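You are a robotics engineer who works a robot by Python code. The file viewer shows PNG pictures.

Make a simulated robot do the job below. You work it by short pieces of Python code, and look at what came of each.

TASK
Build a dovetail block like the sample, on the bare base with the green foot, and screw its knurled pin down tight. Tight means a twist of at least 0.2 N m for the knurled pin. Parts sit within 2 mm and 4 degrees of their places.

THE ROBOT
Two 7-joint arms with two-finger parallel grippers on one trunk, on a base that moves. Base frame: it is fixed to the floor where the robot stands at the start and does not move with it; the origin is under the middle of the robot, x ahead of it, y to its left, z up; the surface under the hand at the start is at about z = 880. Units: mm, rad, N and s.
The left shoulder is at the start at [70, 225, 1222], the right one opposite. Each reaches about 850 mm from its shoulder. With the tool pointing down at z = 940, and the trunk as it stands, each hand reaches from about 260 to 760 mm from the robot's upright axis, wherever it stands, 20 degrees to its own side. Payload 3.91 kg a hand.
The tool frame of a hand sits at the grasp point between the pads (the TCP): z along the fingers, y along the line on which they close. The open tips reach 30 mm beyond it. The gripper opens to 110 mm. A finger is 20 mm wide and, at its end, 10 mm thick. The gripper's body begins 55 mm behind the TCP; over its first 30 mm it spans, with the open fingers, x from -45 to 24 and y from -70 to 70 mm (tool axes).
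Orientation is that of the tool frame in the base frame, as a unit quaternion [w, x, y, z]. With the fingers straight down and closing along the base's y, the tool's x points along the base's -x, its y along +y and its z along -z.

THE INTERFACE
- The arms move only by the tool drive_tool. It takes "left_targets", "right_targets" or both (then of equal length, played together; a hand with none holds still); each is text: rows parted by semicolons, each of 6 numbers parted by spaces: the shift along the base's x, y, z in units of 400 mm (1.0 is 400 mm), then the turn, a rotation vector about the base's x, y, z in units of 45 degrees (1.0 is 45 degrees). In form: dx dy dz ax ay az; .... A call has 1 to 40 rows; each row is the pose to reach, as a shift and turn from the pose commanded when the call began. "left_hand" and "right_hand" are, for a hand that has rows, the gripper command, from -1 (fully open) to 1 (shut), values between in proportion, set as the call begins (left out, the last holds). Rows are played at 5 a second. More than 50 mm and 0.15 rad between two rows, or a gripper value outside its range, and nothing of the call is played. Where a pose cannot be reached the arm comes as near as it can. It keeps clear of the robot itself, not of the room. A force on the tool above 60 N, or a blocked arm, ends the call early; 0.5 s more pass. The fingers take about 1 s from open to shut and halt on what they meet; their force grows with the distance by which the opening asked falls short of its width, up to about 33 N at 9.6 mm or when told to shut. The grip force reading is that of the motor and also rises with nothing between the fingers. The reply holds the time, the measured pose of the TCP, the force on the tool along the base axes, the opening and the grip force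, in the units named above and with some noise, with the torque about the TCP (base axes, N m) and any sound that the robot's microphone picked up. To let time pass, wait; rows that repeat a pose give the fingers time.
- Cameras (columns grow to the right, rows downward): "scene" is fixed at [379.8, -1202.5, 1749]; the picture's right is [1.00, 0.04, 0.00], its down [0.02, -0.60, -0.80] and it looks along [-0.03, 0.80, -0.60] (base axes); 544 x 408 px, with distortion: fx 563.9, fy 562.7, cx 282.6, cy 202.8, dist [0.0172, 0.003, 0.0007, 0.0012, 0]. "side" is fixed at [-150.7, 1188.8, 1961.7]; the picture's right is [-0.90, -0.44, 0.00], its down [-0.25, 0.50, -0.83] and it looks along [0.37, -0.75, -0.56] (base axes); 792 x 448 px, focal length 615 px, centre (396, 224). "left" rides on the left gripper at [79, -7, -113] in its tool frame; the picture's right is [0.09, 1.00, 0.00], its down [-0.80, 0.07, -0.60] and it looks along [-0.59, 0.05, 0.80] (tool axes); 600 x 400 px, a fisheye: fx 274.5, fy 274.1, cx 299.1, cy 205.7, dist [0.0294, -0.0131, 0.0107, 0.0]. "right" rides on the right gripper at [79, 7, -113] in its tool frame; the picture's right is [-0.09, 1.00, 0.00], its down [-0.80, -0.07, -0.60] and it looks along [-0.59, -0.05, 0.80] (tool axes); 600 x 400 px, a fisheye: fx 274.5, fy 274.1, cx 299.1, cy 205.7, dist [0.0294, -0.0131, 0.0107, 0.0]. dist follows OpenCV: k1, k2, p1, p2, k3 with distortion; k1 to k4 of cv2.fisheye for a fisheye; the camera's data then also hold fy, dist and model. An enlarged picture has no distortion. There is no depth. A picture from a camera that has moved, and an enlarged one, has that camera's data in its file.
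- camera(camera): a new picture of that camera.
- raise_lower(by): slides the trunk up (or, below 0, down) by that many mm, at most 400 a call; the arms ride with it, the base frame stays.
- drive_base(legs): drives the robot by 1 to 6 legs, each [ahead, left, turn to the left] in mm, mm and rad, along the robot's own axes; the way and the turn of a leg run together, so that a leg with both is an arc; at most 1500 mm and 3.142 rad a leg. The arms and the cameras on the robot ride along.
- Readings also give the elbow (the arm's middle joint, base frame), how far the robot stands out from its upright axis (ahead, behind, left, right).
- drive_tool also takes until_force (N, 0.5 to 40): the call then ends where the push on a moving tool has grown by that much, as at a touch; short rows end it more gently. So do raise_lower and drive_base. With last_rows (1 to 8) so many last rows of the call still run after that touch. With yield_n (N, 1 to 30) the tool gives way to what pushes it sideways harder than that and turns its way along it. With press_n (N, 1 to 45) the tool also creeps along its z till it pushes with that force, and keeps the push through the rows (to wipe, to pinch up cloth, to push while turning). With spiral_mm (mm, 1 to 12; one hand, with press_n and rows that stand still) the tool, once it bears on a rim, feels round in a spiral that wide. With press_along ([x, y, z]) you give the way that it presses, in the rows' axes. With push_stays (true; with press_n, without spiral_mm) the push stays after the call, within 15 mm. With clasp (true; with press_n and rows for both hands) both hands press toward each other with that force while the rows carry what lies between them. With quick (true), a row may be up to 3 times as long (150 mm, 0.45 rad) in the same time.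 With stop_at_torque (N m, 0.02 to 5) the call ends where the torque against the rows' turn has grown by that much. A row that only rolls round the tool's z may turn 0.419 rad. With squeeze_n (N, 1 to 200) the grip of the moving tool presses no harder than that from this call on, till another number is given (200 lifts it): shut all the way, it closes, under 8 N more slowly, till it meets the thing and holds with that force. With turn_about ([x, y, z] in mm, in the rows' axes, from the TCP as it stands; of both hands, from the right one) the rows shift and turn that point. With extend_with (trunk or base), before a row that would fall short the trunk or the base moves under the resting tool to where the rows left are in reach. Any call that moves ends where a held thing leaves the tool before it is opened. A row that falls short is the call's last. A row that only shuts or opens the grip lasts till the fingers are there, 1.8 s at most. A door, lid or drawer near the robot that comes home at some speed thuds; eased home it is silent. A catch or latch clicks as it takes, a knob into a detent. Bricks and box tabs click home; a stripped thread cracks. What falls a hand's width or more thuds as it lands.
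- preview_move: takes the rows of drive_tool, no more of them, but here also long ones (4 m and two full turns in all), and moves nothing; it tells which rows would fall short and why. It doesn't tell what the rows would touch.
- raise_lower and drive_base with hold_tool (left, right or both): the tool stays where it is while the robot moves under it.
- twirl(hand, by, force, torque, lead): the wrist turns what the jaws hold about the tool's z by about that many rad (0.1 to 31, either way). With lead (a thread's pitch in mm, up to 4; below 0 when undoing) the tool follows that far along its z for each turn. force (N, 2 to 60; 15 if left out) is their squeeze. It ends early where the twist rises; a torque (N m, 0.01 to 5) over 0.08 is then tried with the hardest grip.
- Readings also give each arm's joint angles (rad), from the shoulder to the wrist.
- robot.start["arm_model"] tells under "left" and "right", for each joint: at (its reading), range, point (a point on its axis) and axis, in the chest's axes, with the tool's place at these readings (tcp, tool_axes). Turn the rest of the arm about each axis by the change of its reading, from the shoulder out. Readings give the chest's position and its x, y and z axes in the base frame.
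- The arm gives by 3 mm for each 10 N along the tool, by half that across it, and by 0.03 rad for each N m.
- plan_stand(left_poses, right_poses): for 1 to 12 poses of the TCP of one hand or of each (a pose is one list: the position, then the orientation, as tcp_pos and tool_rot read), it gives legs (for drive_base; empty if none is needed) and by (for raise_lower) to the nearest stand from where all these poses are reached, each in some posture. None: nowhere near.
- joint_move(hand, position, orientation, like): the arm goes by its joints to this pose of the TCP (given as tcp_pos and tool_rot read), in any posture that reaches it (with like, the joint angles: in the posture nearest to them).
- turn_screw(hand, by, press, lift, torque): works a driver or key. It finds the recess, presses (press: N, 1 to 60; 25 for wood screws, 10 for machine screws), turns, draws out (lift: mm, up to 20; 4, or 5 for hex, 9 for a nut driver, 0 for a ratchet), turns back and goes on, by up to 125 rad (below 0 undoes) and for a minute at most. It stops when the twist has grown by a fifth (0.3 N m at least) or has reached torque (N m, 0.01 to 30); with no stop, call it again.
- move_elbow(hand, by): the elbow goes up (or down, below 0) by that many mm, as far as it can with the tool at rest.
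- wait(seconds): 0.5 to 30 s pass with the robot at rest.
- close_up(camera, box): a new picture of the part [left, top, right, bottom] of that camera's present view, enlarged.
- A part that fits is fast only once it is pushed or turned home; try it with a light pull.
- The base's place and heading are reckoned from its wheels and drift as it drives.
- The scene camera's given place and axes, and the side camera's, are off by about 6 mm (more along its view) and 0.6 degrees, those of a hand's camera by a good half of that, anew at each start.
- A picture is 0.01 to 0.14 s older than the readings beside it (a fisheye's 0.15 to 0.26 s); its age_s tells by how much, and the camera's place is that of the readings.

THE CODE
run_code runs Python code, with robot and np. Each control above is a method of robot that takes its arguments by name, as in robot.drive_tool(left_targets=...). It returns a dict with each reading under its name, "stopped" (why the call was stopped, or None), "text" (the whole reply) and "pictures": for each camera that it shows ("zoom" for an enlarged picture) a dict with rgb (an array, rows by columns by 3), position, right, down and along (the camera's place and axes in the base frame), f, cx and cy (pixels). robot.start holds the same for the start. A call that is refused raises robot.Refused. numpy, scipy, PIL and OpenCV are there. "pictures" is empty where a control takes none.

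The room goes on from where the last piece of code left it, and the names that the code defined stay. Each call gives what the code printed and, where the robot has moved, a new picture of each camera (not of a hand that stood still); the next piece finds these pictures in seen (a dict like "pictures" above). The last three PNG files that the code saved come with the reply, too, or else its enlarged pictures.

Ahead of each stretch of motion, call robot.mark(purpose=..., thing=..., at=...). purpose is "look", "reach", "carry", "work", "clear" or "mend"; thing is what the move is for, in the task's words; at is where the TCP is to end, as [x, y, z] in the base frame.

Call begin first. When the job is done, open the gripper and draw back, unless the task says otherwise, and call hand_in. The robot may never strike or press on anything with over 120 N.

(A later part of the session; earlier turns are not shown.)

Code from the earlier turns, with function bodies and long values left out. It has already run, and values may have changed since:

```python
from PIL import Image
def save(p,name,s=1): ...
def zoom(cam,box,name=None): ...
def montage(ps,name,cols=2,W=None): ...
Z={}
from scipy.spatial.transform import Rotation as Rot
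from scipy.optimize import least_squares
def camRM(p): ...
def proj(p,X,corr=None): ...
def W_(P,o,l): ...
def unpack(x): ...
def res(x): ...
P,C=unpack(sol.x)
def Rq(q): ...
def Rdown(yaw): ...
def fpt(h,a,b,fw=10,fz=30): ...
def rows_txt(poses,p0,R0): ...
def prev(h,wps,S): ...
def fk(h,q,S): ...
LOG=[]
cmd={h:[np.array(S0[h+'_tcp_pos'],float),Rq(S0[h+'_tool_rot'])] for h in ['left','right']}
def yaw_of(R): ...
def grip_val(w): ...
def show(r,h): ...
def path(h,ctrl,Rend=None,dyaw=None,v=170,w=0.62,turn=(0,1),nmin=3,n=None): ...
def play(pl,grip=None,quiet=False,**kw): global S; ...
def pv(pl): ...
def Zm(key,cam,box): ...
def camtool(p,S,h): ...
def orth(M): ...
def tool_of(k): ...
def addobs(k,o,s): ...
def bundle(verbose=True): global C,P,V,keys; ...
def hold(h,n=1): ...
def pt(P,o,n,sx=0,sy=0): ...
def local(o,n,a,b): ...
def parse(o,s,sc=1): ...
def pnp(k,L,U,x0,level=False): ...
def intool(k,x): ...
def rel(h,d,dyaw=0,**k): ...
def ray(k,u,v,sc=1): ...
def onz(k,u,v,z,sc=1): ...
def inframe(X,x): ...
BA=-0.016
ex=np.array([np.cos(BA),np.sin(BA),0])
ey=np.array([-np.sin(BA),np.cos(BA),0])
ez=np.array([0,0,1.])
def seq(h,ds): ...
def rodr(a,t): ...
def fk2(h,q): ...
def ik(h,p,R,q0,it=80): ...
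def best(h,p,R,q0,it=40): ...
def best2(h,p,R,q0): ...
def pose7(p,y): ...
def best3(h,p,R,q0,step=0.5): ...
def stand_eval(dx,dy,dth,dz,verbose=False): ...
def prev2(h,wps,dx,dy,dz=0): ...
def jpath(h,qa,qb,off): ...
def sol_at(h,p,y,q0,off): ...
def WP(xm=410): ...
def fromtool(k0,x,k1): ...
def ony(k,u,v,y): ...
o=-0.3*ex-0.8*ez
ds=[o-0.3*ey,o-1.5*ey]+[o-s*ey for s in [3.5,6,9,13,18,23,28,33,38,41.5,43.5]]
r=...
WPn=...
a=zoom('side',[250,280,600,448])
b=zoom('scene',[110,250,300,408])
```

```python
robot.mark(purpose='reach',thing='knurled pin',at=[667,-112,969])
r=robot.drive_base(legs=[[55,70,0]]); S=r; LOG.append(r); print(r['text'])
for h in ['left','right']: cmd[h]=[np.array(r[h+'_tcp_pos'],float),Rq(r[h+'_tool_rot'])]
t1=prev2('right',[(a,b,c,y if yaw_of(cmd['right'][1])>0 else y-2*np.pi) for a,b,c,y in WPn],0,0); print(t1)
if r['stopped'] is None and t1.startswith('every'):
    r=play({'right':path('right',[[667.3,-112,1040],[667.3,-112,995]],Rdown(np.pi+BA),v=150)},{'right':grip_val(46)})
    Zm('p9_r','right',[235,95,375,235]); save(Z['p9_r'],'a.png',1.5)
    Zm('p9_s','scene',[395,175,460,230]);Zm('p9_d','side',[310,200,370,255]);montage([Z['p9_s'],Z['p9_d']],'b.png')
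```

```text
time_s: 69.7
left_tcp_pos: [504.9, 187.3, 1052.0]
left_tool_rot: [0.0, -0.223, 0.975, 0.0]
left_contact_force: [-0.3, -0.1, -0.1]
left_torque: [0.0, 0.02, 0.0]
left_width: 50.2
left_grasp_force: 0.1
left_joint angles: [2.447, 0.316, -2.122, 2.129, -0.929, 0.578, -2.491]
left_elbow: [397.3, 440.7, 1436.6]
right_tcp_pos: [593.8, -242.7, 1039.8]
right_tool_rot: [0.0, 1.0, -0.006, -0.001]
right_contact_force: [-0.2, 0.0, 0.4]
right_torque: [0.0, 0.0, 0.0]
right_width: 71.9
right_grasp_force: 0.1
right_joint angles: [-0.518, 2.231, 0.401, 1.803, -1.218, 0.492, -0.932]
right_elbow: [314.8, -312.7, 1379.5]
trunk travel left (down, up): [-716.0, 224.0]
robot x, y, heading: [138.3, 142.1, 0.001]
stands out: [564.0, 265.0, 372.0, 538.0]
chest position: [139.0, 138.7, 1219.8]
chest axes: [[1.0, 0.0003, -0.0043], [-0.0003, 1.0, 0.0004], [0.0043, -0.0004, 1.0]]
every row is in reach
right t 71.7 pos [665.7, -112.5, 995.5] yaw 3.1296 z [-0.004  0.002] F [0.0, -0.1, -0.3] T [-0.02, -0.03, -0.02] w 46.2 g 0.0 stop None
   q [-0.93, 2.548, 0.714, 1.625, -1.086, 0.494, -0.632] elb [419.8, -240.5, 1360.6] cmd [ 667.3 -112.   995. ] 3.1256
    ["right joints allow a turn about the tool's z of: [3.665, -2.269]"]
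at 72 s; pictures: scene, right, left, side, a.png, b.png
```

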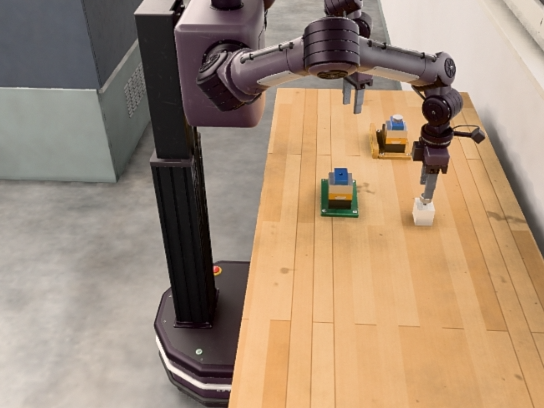

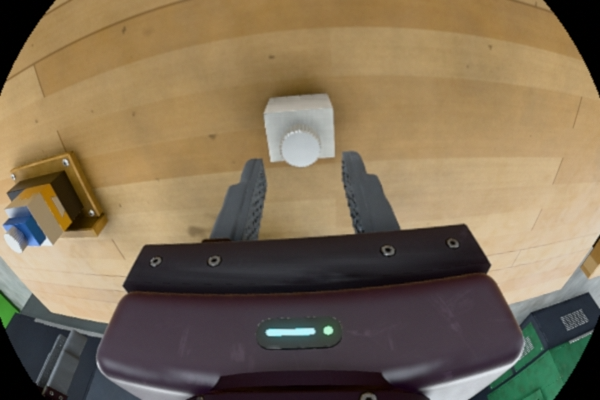

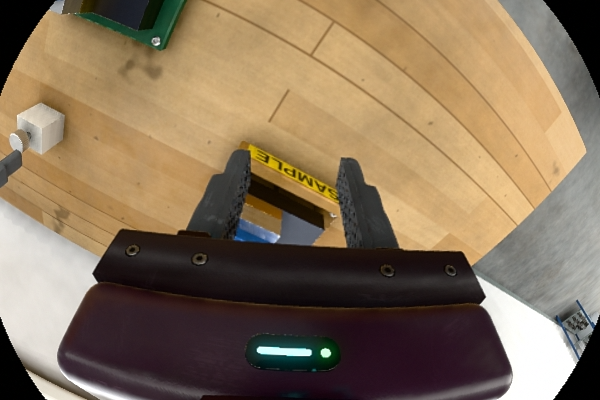

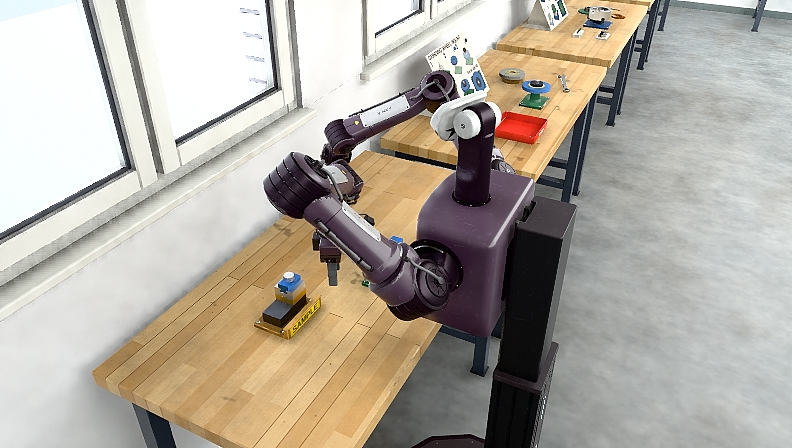

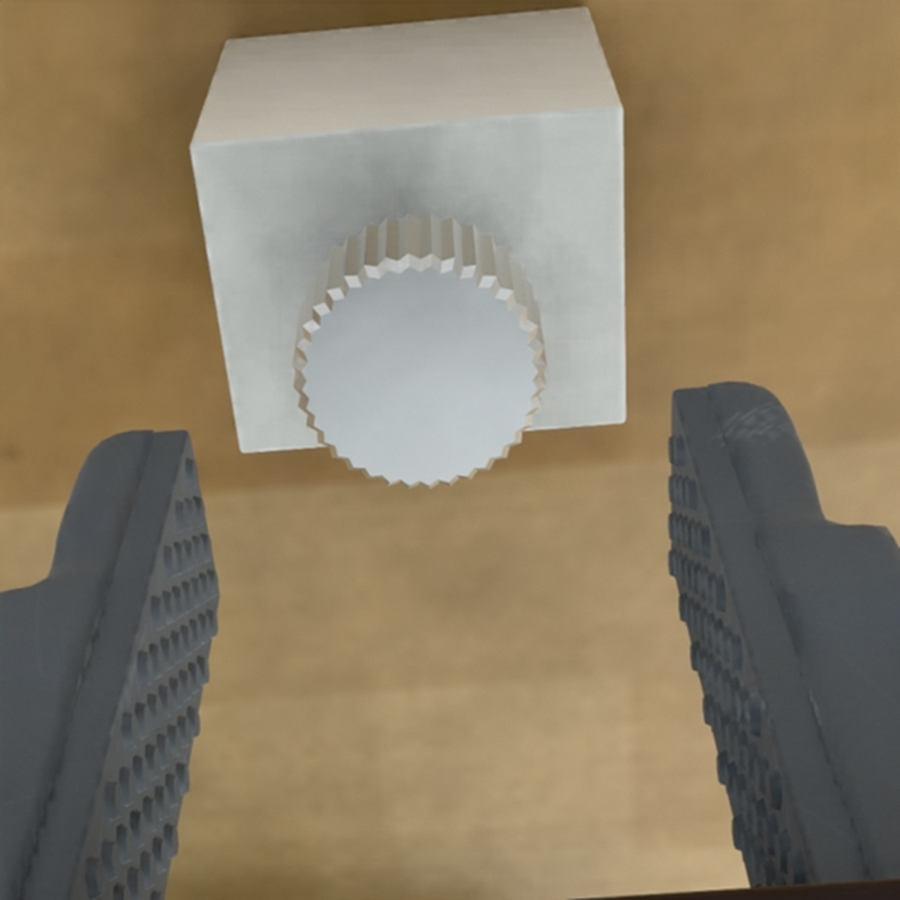

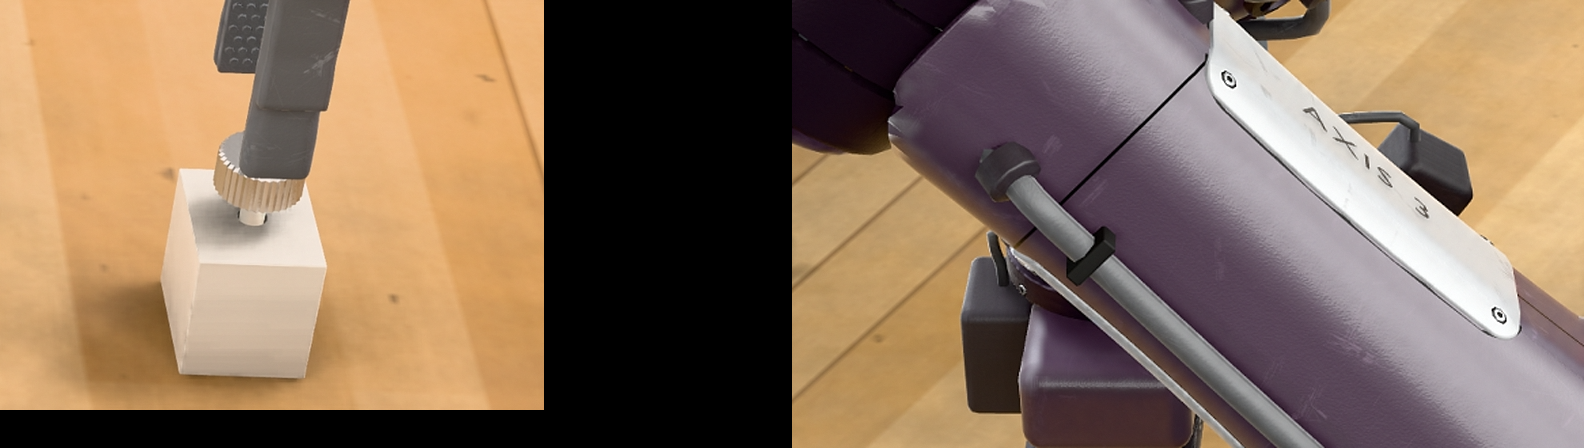

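```python
ps="t++ 190 146;t+- 624 106;t-- 626 422;t-+ 241 454;b++ 227 40;b+- 586 6"
xp,e=pnp('p9_r',*parse('p',ps,1.5),[667,-112,880,0],True); print(xp,e,intool('p9_r',xp))
t,R=tool_of('p9_r'); print(t,R.apply([0,0,1]))
E=np.array([onz('p9_r',u,v,xp[2]+P['pz'],1.5) for u,v in [(303,378),(538,375),(415,268),(425,483),(340,298),(500,292),(340,453),(508,448)]])
f=least_squares(lambda c:np.linalg.norm(E[:,:2]-c[:2],axis=1)-c[2],[667,-112,13]); print(f.x,f.fun, 'from tool',f.x[:2]-t[:2],xp[2]+P['pz']-t[2])
print(1.5*proj(Z['p9_r'],[xp[:3]+[14,0,z] for z in (54,55,56,57,69)],C['r']))
```

```text
[ 668.805 -110.034  877.473   -0.017] 0.7633668759630854 [  -4.059   -1.224 -118.328    3.14 ]
[ 664.729 -111.197  995.802] [-0.005 -0.001 -1.   ]
[ 668.619 -110.167   12.704] [ 0.15  -0.049 -0.156 -0.062 -0.067  0.185 -0.02   0.02 ] from tool [3.891 1.03 ] -48.64124774866866
[[406.422 201.459]
 [406.388 204.538]
 [406.353 207.645]
 [406.318 210.779]
 [405.876 250.698]]
at 72 s; pictures: none, as the robot has not moved
```

```python
from PIL import ImageDraw
def overlay(k,polys,sc=2,corr=True):
    im=Image.fromarray(np.asarray(Z[k]['rgb']).astype('uint8')); im=im.resize((im.width*sc,im.height*sc),Image.LANCZOS); d=ImageDraw.Draw(im)
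    for pl_ in polys:
        U=(proj(Z[k],np.array(pl_),C[k[-1]])+.5)*sc-.5; d.line([tuple(u) for u in U],fill=(255,0,0),width=1)
    return np.array(im)
def fingerpolys(t,R,w):
    out=[]
    for b in (-1,1):
        for yy in (w/2+P['fy'],w/2+10): out.append([t+R.apply([a*P['fw'],b*yy,z]) for a,z in [(1,15),(1,P['fz']),(-1,P['fz']),(-1,15)]])
    return out
circ=lambda c,r:[np.array(c)+[r*np.cos(a),r*np.sin(a),0] for a in np.linspace(0,2*np.pi,40)]
Zm('p10_s','scene',[403,175,453,213]);Zm('p10_l','left',[0,95,90,185])
hp=[[pt(P,'p','t',a,b) for a,b in [(-1,-1),(1,-1),(1,1),(-1,1),(-1,-1)]],circ(pt(P,'p','p'),12.7),circ(pt(P,'p','p')-[0,0,14],13.6)]
montage([overlay('p10_s',fingerpolys(t,R,46.2)+hp)],'a.png',1); save(Z['p10_l'],'b.png',1.5)
```

```text
at 72 s; pictures: a.png, b.png
```

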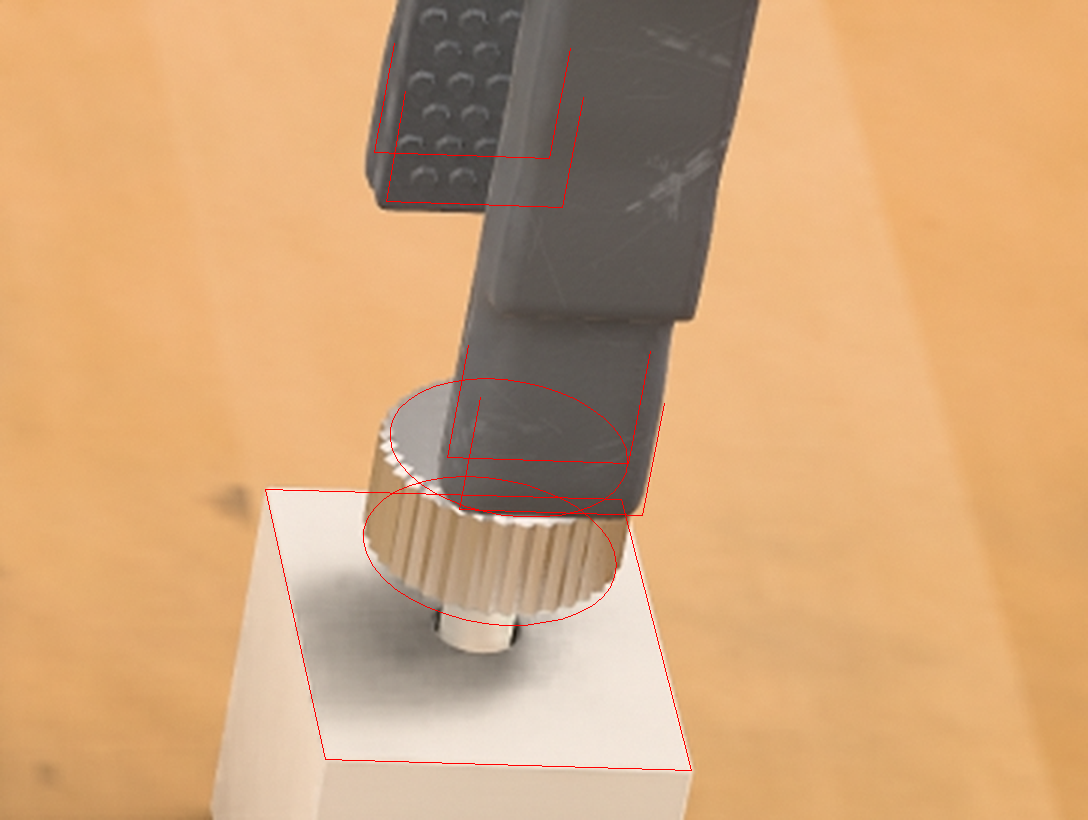

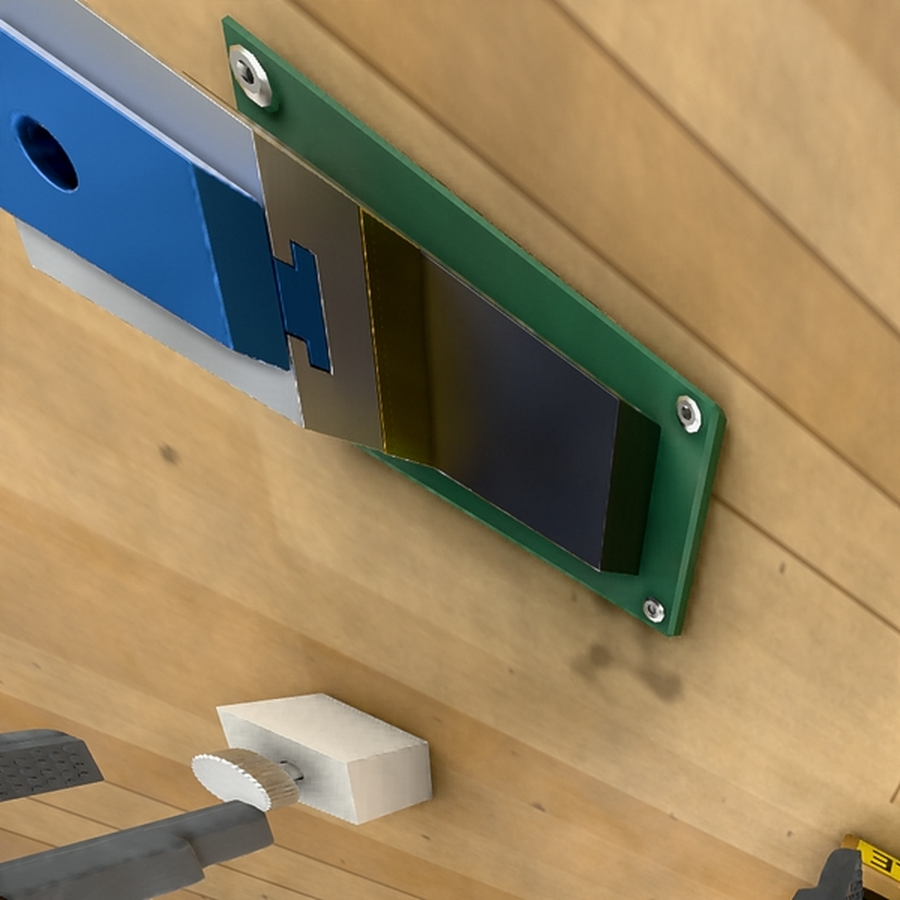

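```python
Zm('p11_r','right',[235,95,375,235]); t,R=tool_of('p11_r'); print(t,R.apply([0,0,1]),np.abs(Z['p11_r']['rgb'].astype(float)-Z['p9_r']['rgb']).mean())
montage([overlay('p11_r',fingerpolys(t,R,46.2)+hp)],'a.png',1)
Zm('p11_l','left',[10,100,70,185]); montage([overlay('p10_l',fingerpolys(t,R,46.2)+hp)],'b.png',1)
```

```text
[ 664.729 -111.197  995.802] [-0.005 -0.001 -1.   ] 1.1847027777777779
at 72 s; pictures: a.png, b.png
```

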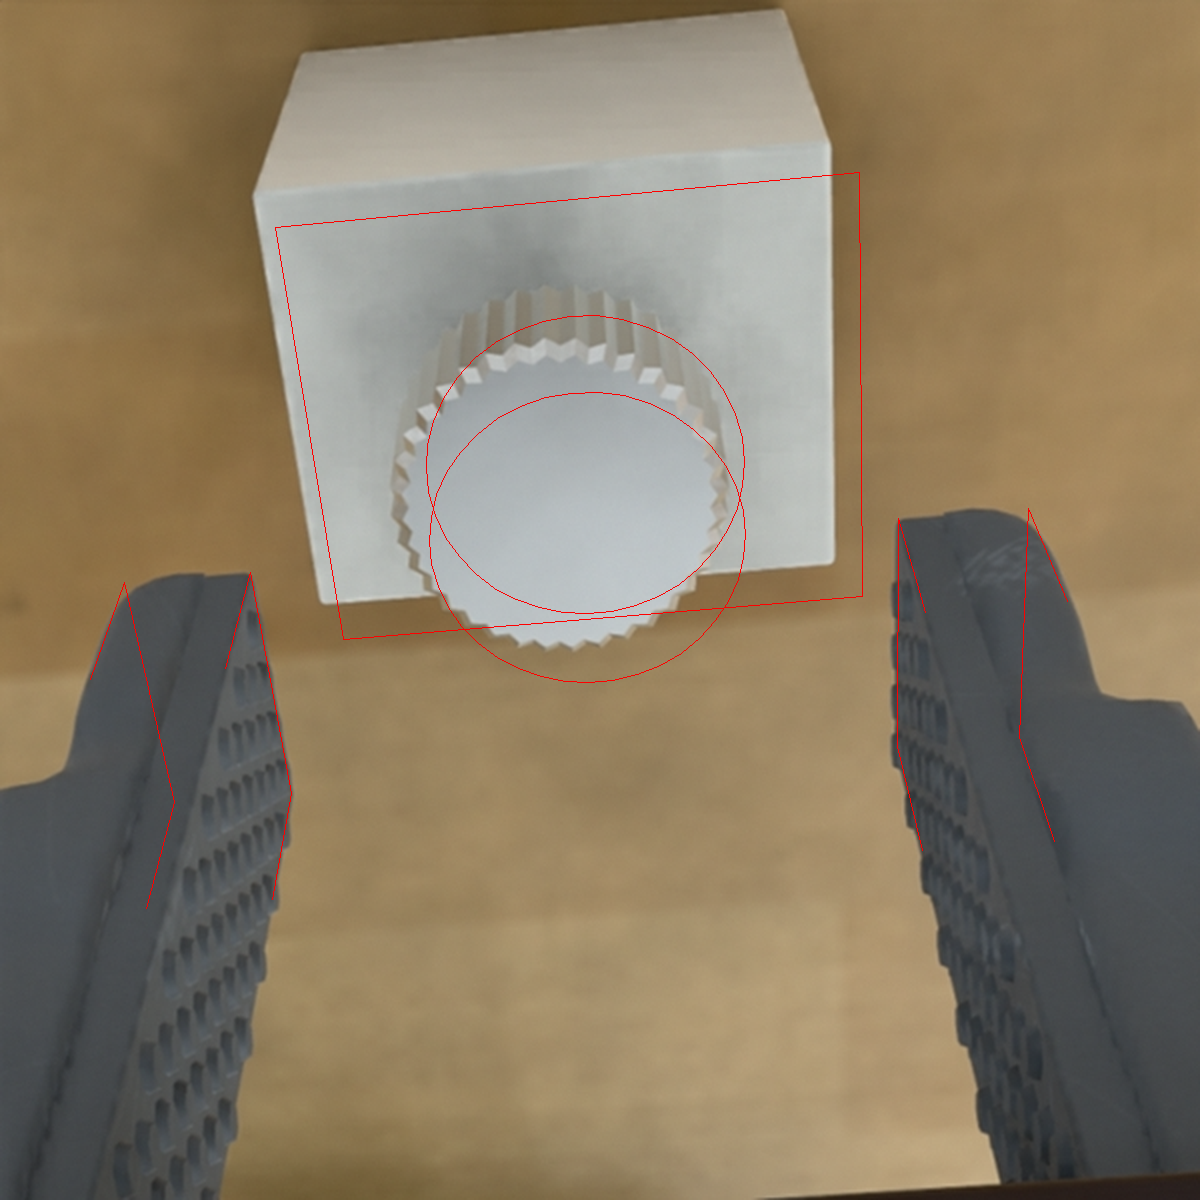

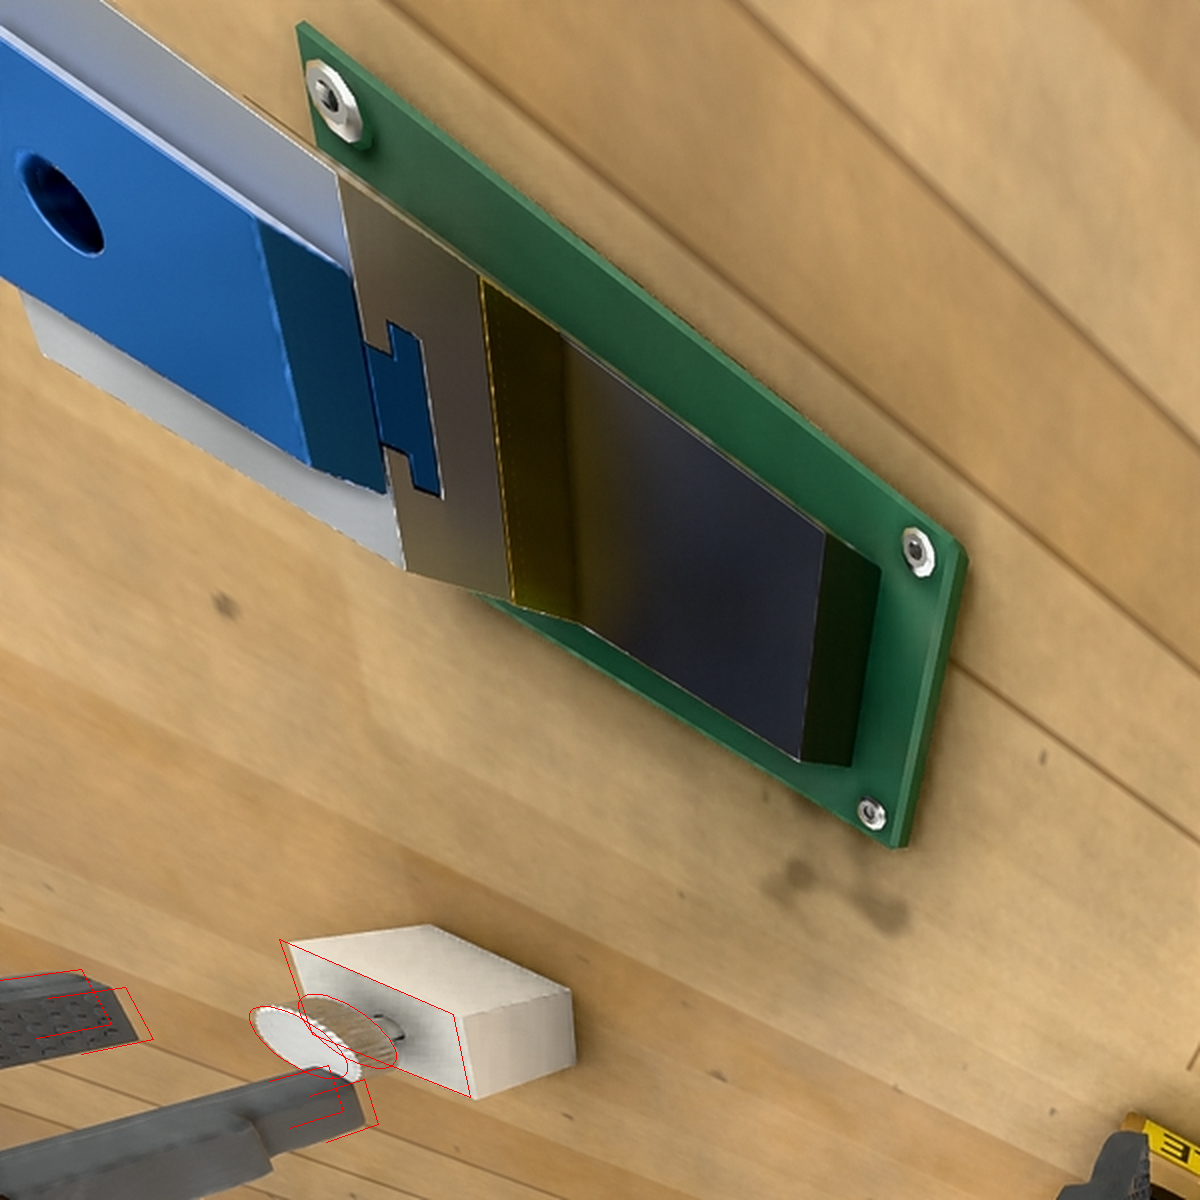

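```python
def settle():
    global S
    S=robot.wait(seconds=0.5); LOG.append(S)
settle(); show(S,'right')
Zm('p12_r','right',[235,95,375,235]); t,R=tool_of('p12_r'); print(t,R.apply([0,0,1])); save(Z['p12_r'],'a.png',1.5)
```

```text
right t 72.2 pos [665.8, -112.6, 995.7] yaw 3.1296 z [-0.004  0.002] F [-0.1, 0.3, 0.1] T [-0.03, 0.0, 0.0] w 46.2 g 0.0 stop None
   q [-0.929, 2.546, 0.714, 1.627, -1.086, 0.494, -0.632] elb [419.8, -240.5, 1360.6] cmd [ 667.3 -112.   995. ] 3.1256
[ 664.784 -111.354  995.866] [-0.005 -0.    -1.   ]
at 72 s; pictures: scene, side, a.png
```

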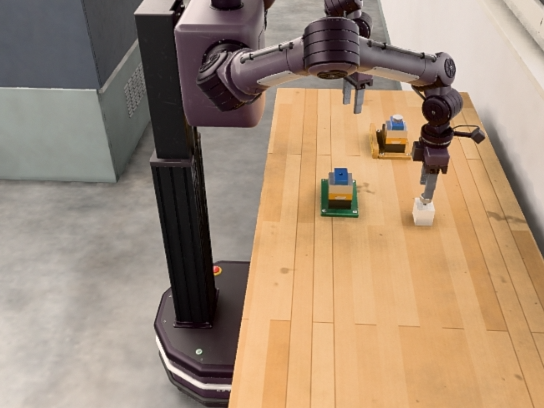

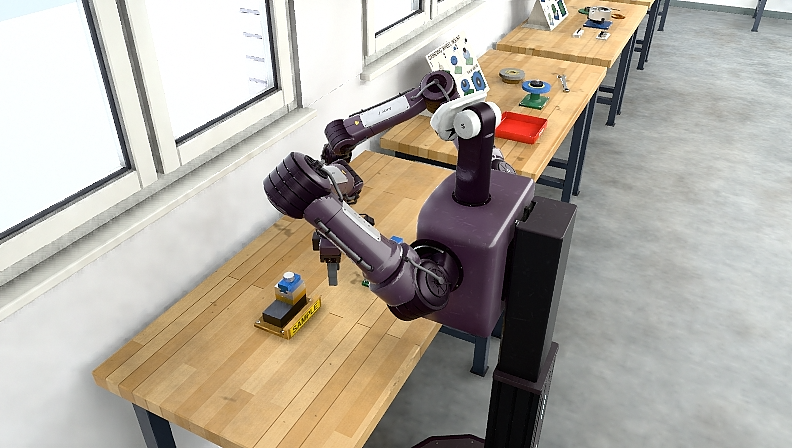

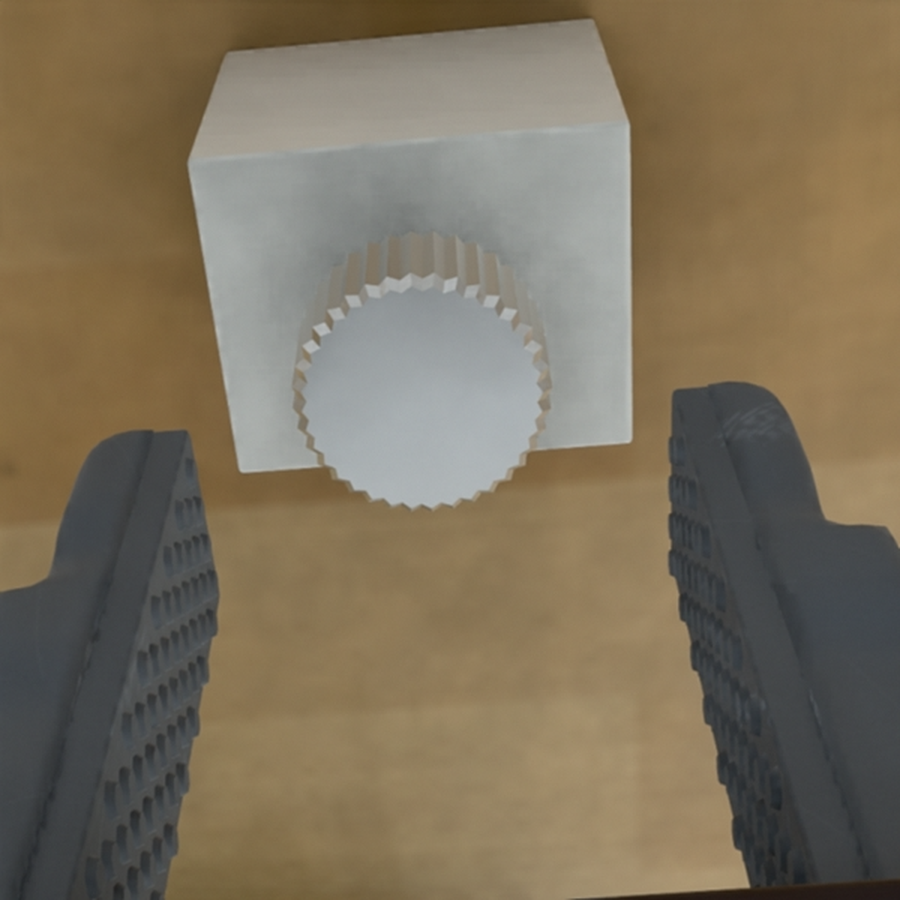

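```python
ps="t++ 188 161;t+- 631 121;t-- 632 442;t-+ 240 473;b++ 226 53;b+- 592 18"
xp,e=pnp('p12_r',*parse('p',ps,1.5),[667,-112,880,0],True); print(xp,e)
E=np.array([onz('p12_r',u,v,xp[2]+P['pz'],1.5) for u,v in [(303,398),(542,397),(420,288),(425,505),(340,320),(503,313),(342,476),(510,472)]])
f=least_squares(lambda c:np.linalg.norm(E[:,:2]-c[:2],axis=1)-c[2],[667,-112,13]); dxy=f.x[:2]-t[:2]; dtop=xp[2]+P['pz']-t[2]; print(f.x,f.fun,dxy,dtop)
# head is about 12.7 mm tall: tips 10.7 mm below its top
if np.abs(dxy).max()<6 and -48<dtop<-43:
    dz=dtop+(P['fz']-10.7); c,R0=cmd['right']; R1=Rot.from_rotvec([-0.0005,-0.0045,0])*R0
    ps_=path('right',[c+[dxy[0],dxy[1],dz*0.35],c+[dxy[0],dxy[1],dz]],R1,v=50)
    r=play({'right':ps_+ps_[-1:]})
    Zm('p13_r','right',[245,110,365,230]); save(Z['p13_r'],'a.png',1.5); t,R=tool_of('p13_r'); print(t,R.apply([0,0,1]))
    Zm('p13_s','scene',[403,182,453,220]); save(Z['p13_s'],'b.png',1.5)
```

```text
[ 668.566 -110.433  882.317   -0.018] 0.5171929742558028
[ 668.414 -110.497   12.639] [ 0.172 -0.049 -0.107 -0.097 -0.096  0.134 -0.026  0.068] [3.63  0.857] -43.86155224042079
right t 73.4 pos [670.3, -110.9, 972.0] yaw 3.1256 z [ 0.002 -0.   ] F [0.4, 0.0, -0.2] T [0.0, 0.03, -0.03] w 46.2 g 0.0 stop None
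   q [-0.983, 2.557, 0.705, 1.607, -1.038, 0.459, -0.621] elb [424.7, -240.8, 1351.5] cmd [ 670.93 -111.14  970.09] 3.1256
    ["right joints allow a turn about the tool's z of: [3.665, -2.269]"]
[ 669.151 -111.691  972.037] [ 0.002  0.001 -1.   ]
at 73 s; pictures: scene, right, side, a.png, b.png
```

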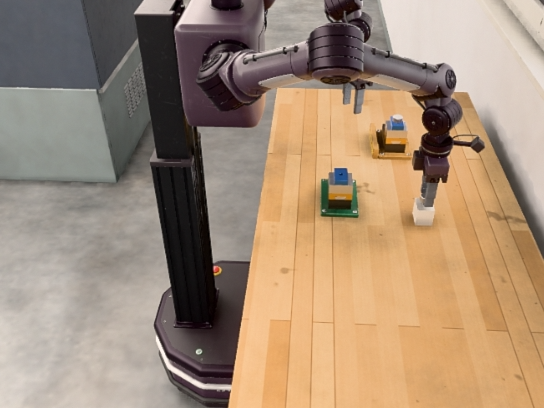

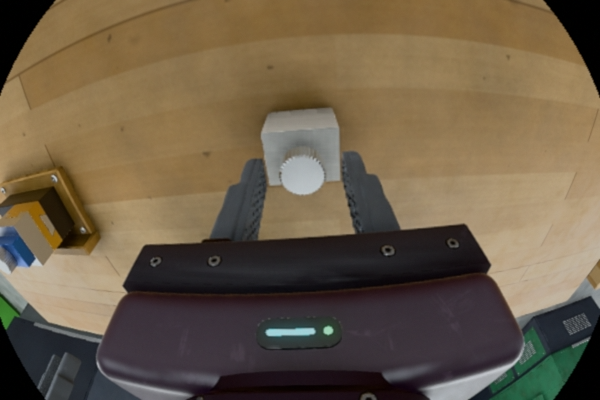

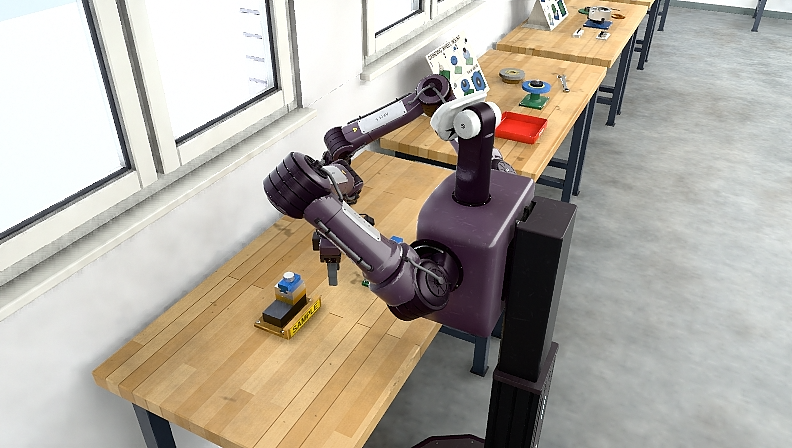

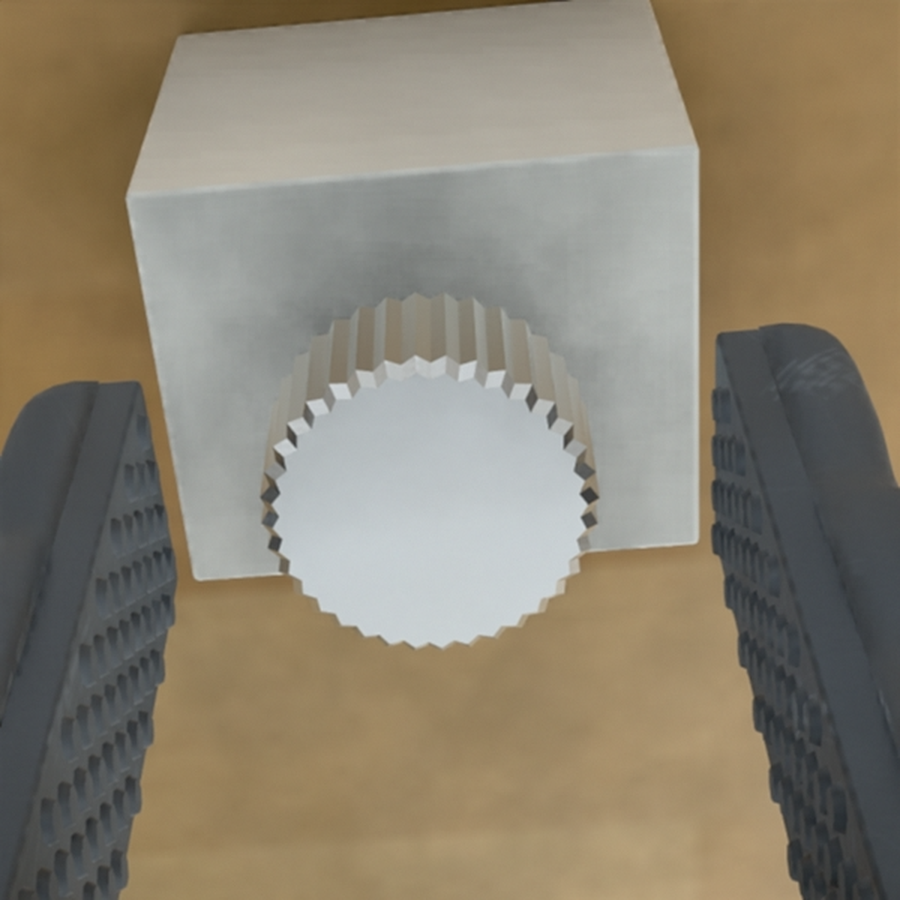

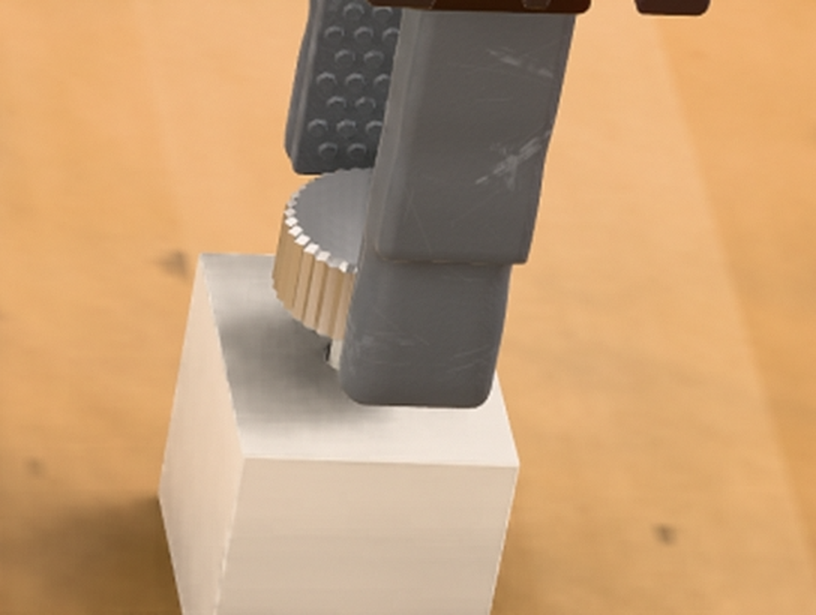

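```python
ps="t++ 126 197;t+- 699 145;t-- 698 544;t-+ 195 581;b++ 179 36"
xp,e=pnp('p13_r',*parse('p',ps,1.5),[667,-112,880,0],True); print(xp,e,xp[:3]-t)
E=np.array([onz('p13_r',u,v,xp[2]+P['pz'],1.5) for u,v in [(276,515),(584,510),(425,376),(435,644),(322,417),(535,405),(325,608),(545,598)]])
f=least_squares(lambda c:np.linalg.norm(E[:,:2]-c[:2],axis=1)-c[2],[667,-112,13]); dxy=f.x[:2]-t[:2]; dtop=xp[2]+P['pz']-t[2]; print(f.x,f.fun,dxy,dtop)
print(1.5*proj(Z['p13_r'],[np.r_[f.x[:2],xp[2]]+[14,0,z] for z in (54,55,56,57,58)],C['r']))
montage([overlay('p13_s',fingerpolys(pt(P,'p','p')-np.r_[dxy,dtop],R,46.2)+hp)],'a.png',1)
```

```text
[ 668.547 -111.183  880.631   -0.017] 0.6759809540724291 [ -0.605   0.508 -91.406]
[ 668.405 -111.181   12.577] [ 0.077 -0.106 -0.098  0.035 -0.143  0.279  0.044 -0.087] [-0.746  0.51 ] -21.71867310225616
[[413.116 276.825]
 [413.115 281.655]
 [413.113 286.534]
 [413.112 291.461]
 [413.11  296.439]]
at 73 s; pictures: a.png
```

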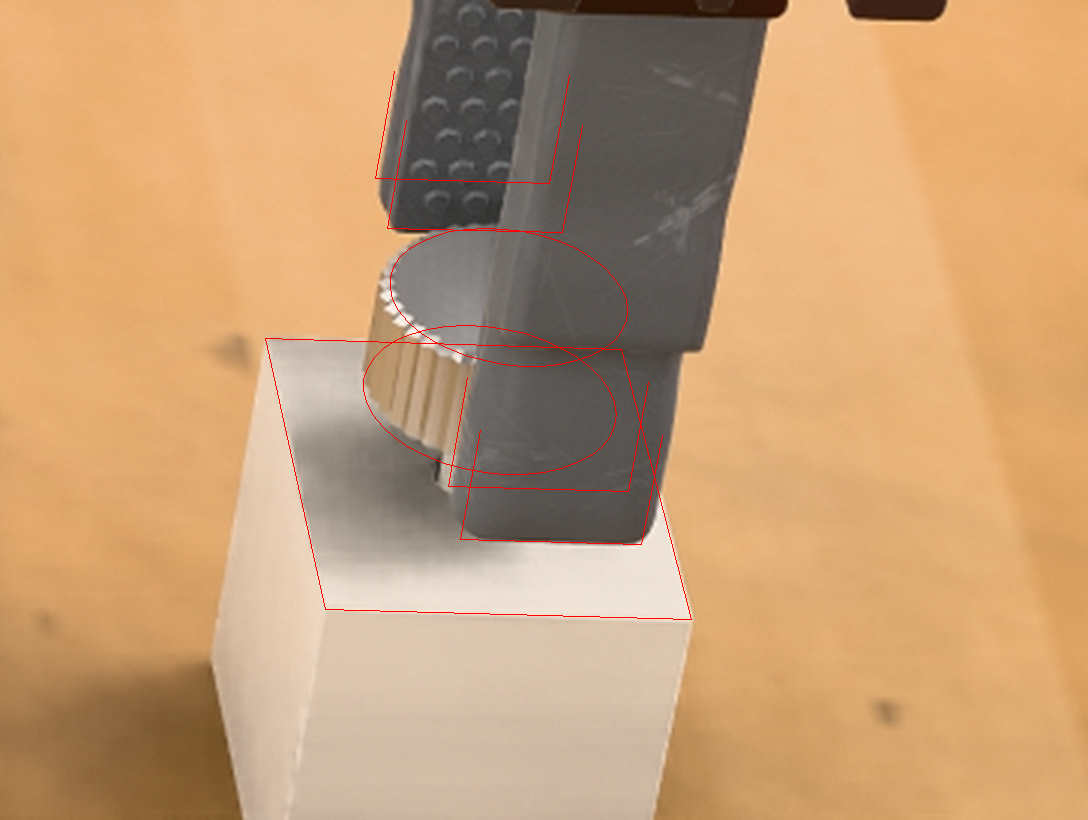

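```python
r=play({'right':seq('right',[[-0.7,0.3,-1.5],[-1.0,0.5,-2.4]])},{'right':grip_val(36)})
r=play({'right':hold('right')},{'right':1})
Zm('p14_r','right',[245,110,365,230])
if 24<r['right_width']<31:
    robot.mark(purpose='carry',thing='knurled pin',at=[470,-68,1015])
    c=cmd['right'][0].copy()
    ps_=path('right',[c+[0,0,35],c+[0,0,70],c+[0,0,106],[471.7,-67.3,c[2]+106],[471.7,-67.3,c[2]+103]],v=80)
    ps_+=ps_[-1:]
    print([(p-c).round(0).tolist() for p,R in ps_]); pv({'right':ps_})
    r=play({'right':ps_})
    Zm('p15_r','right',[235,70,375,210]); montage([Z['p14_r'],Z['p15_r']],'a.png')
    Zm('p15_s','scene',[310,135,375,190]);Zm('p15_l','left',[0,0,150,100]);Zm('p15_d','side',[370,195,430,255]); montage([Z['p15_s'],Z['p15_l'],Z['p15_d']],'b.png')
```

```text
right t 74.4 pos [669.1, -112.4, 967.2] yaw 3.1256 z [0.002 0.002] F [-0.9, -0.8, -0.1] T [0.0, -0.01, 0.05] w 35.8 g 0.0 stop None
   q [-0.988, 2.555, 0.703, 1.611, -1.031, 0.454, -0.618] elb [426.1, -241.6, 1351.1] cmd [ 669.93 -110.64  967.69] 3.1256
    ["right joints allow a turn about the tool's z of: [3.665, -2.269]"]
right t 75.2 pos [669.3, -112.1, 967.3] yaw 3.1256 z [0.002 0.002] F [0.5, -0.5, -0.2] T [0.0, 0.03, -0.04] w 26.4 g 32.9 stop None
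   q [-0.99, 2.557, 0.703, 1.607, -1.031, 0.456, -0.618] elb [426.1, -241.6, 1351.1] cmd [ 669.93 -110.64  967.69] 3.1256
    ["right joints allow a turn about the tool's z of: [3.665, -2.269]"]
[[0.0, 0.0, 5.0], [0.0, -0.0, 16.0], [0.0, 0.0, 31.0], [0.0, -0.0, 47.0], [0.0, 0.0, 62.0], [0.0, 0.0, 78.0], [-2.0, 0.0, 93.0], [-16.0, 3.0, 100.0], [-31.0, 7.0, 102.0], [-46.0, 10.0, 104.0], [-61.0, 13.0, 105.0], [-77.0, 17.0, 106.0], [-92.0, 20.0, 106.0], [-107.0, 23.0, 106.0], [-122.0, 27.0, 106.0], [-138.0, 30.0, 106.0], [-153.0, 33.0, 106.0], [-168.0, 37.0, 105.0], [-183.0, 40.0, 105.0], [-193.0, 42.0, 104.0], [-198.0, 43.0, 103.0], [-198.0, 43.0, 103.0]]
every row is in reach
right t 79.7 pos [469.7, -69.0, 1071.7] yaw 3.1256 z [-0.    -0.004] F [-0.4, -0.1, -0.9] T [-0.03, 0.01, -0.02] w 26.4 g 33.7 stop None
   q [-0.487, 2.246, 0.859, 2.4, -1.262, 0.559, -0.199] elb [309.7, -308.2, 1388.3] cmd [ 471.7   -67.3  1070.69] 3.1256
    ["right joints allow a turn about the tool's z of: [3.142, -2.793]"]
at 80 s; pictures: scene, right, side, a.png, b.png
```

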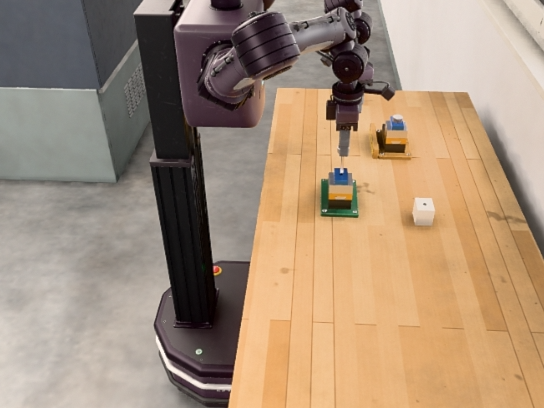

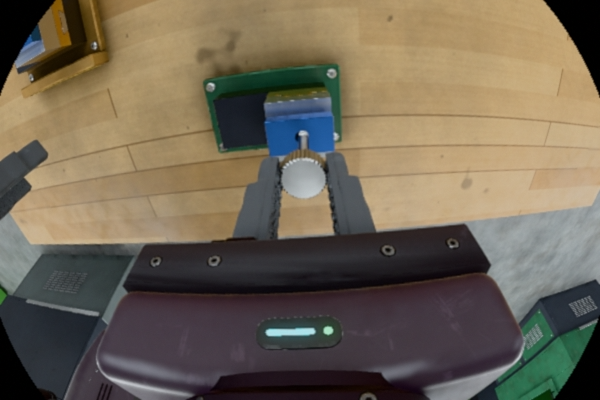

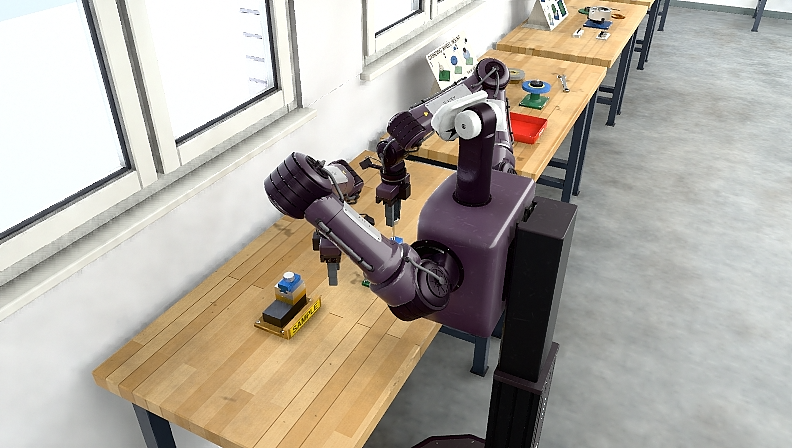

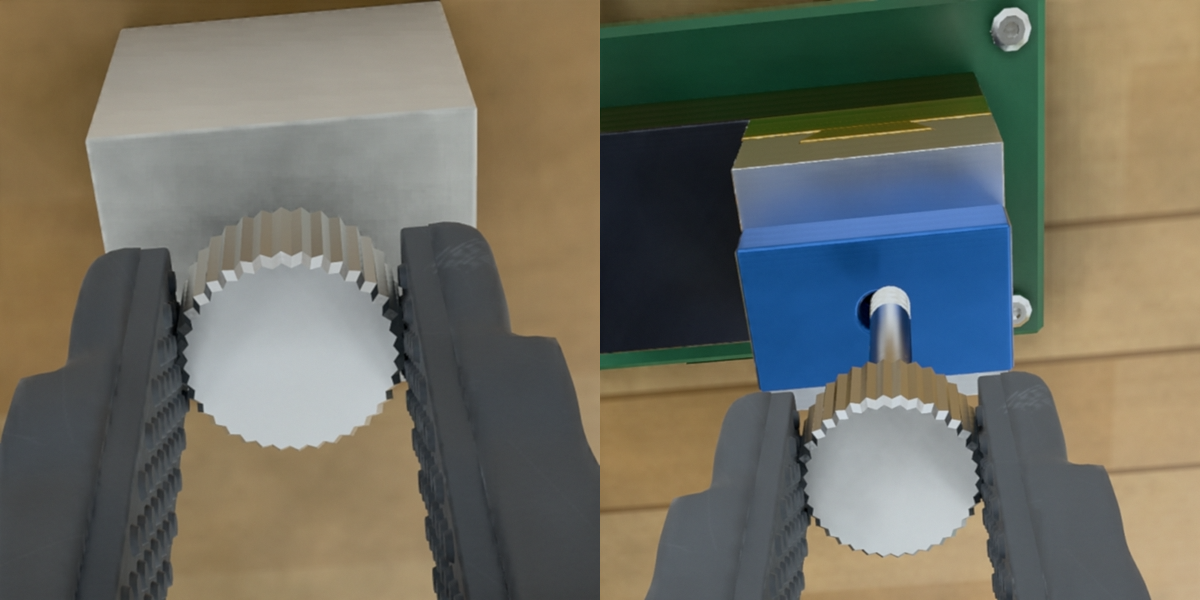

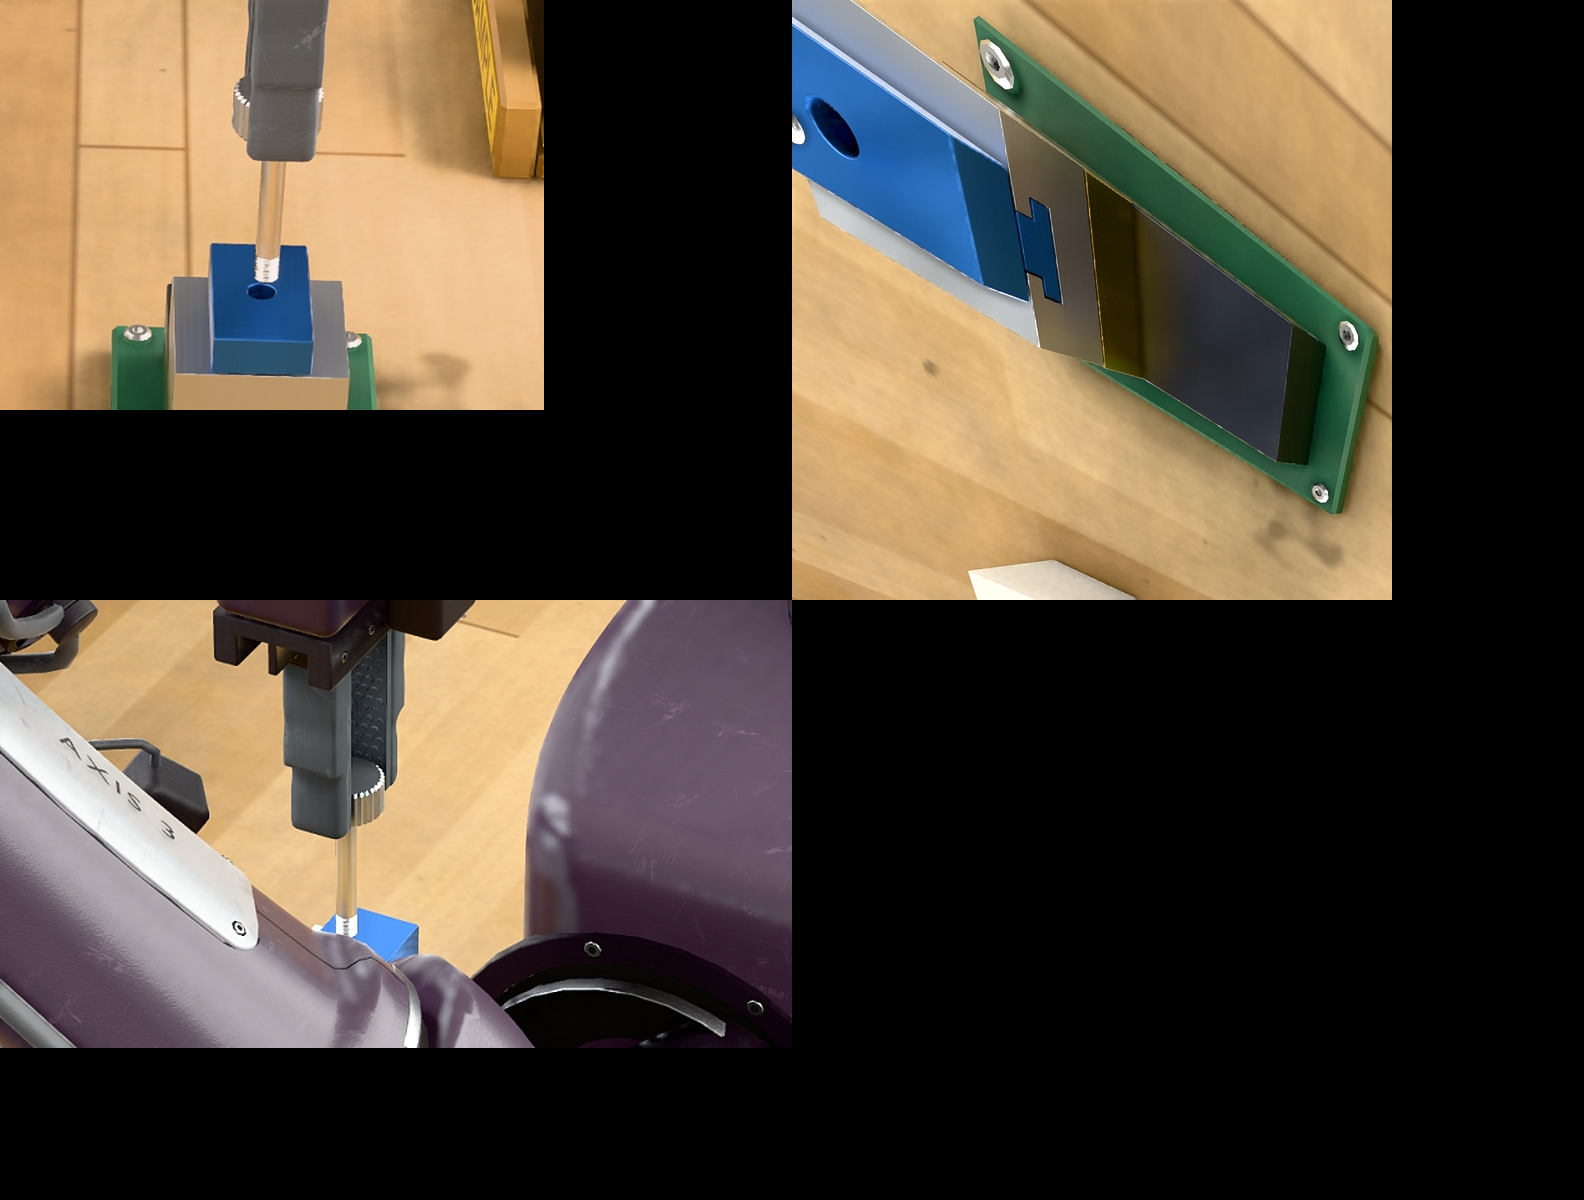

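```python
settle(); show(S,'right')
Zm('p16_r','right',[255,90,345,180]); save(Z['p16_r'],'a.png',2); t,R=tool_of('p16_r'); print(t,R.apply([0,0,1]))
Zm('p16_s','scene',[319,152,363,185]); save(Z['p16_s'],'b.png',2)
```

```text
right t 80.2 pos [470.0, -69.0, 1071.9] yaw 3.1256 z [-0.    -0.004] F [-0.2, 0.2, -1.1] T [0.02, -0.02, -0.01] w 26.4 g 32.8 stop None
   q [-0.487, 2.246, 0.859, 2.398, -1.262, 0.559, -0.201] elb [309.7, -308.2, 1388.3] cmd [ 471.7   -67.3  1070.69] 3.1256
[ 470.61   -69.109 1071.419] [ 0.001 -0.003 -1.   ]
at 80 s; pictures: scene, side, a.png, b.png
```

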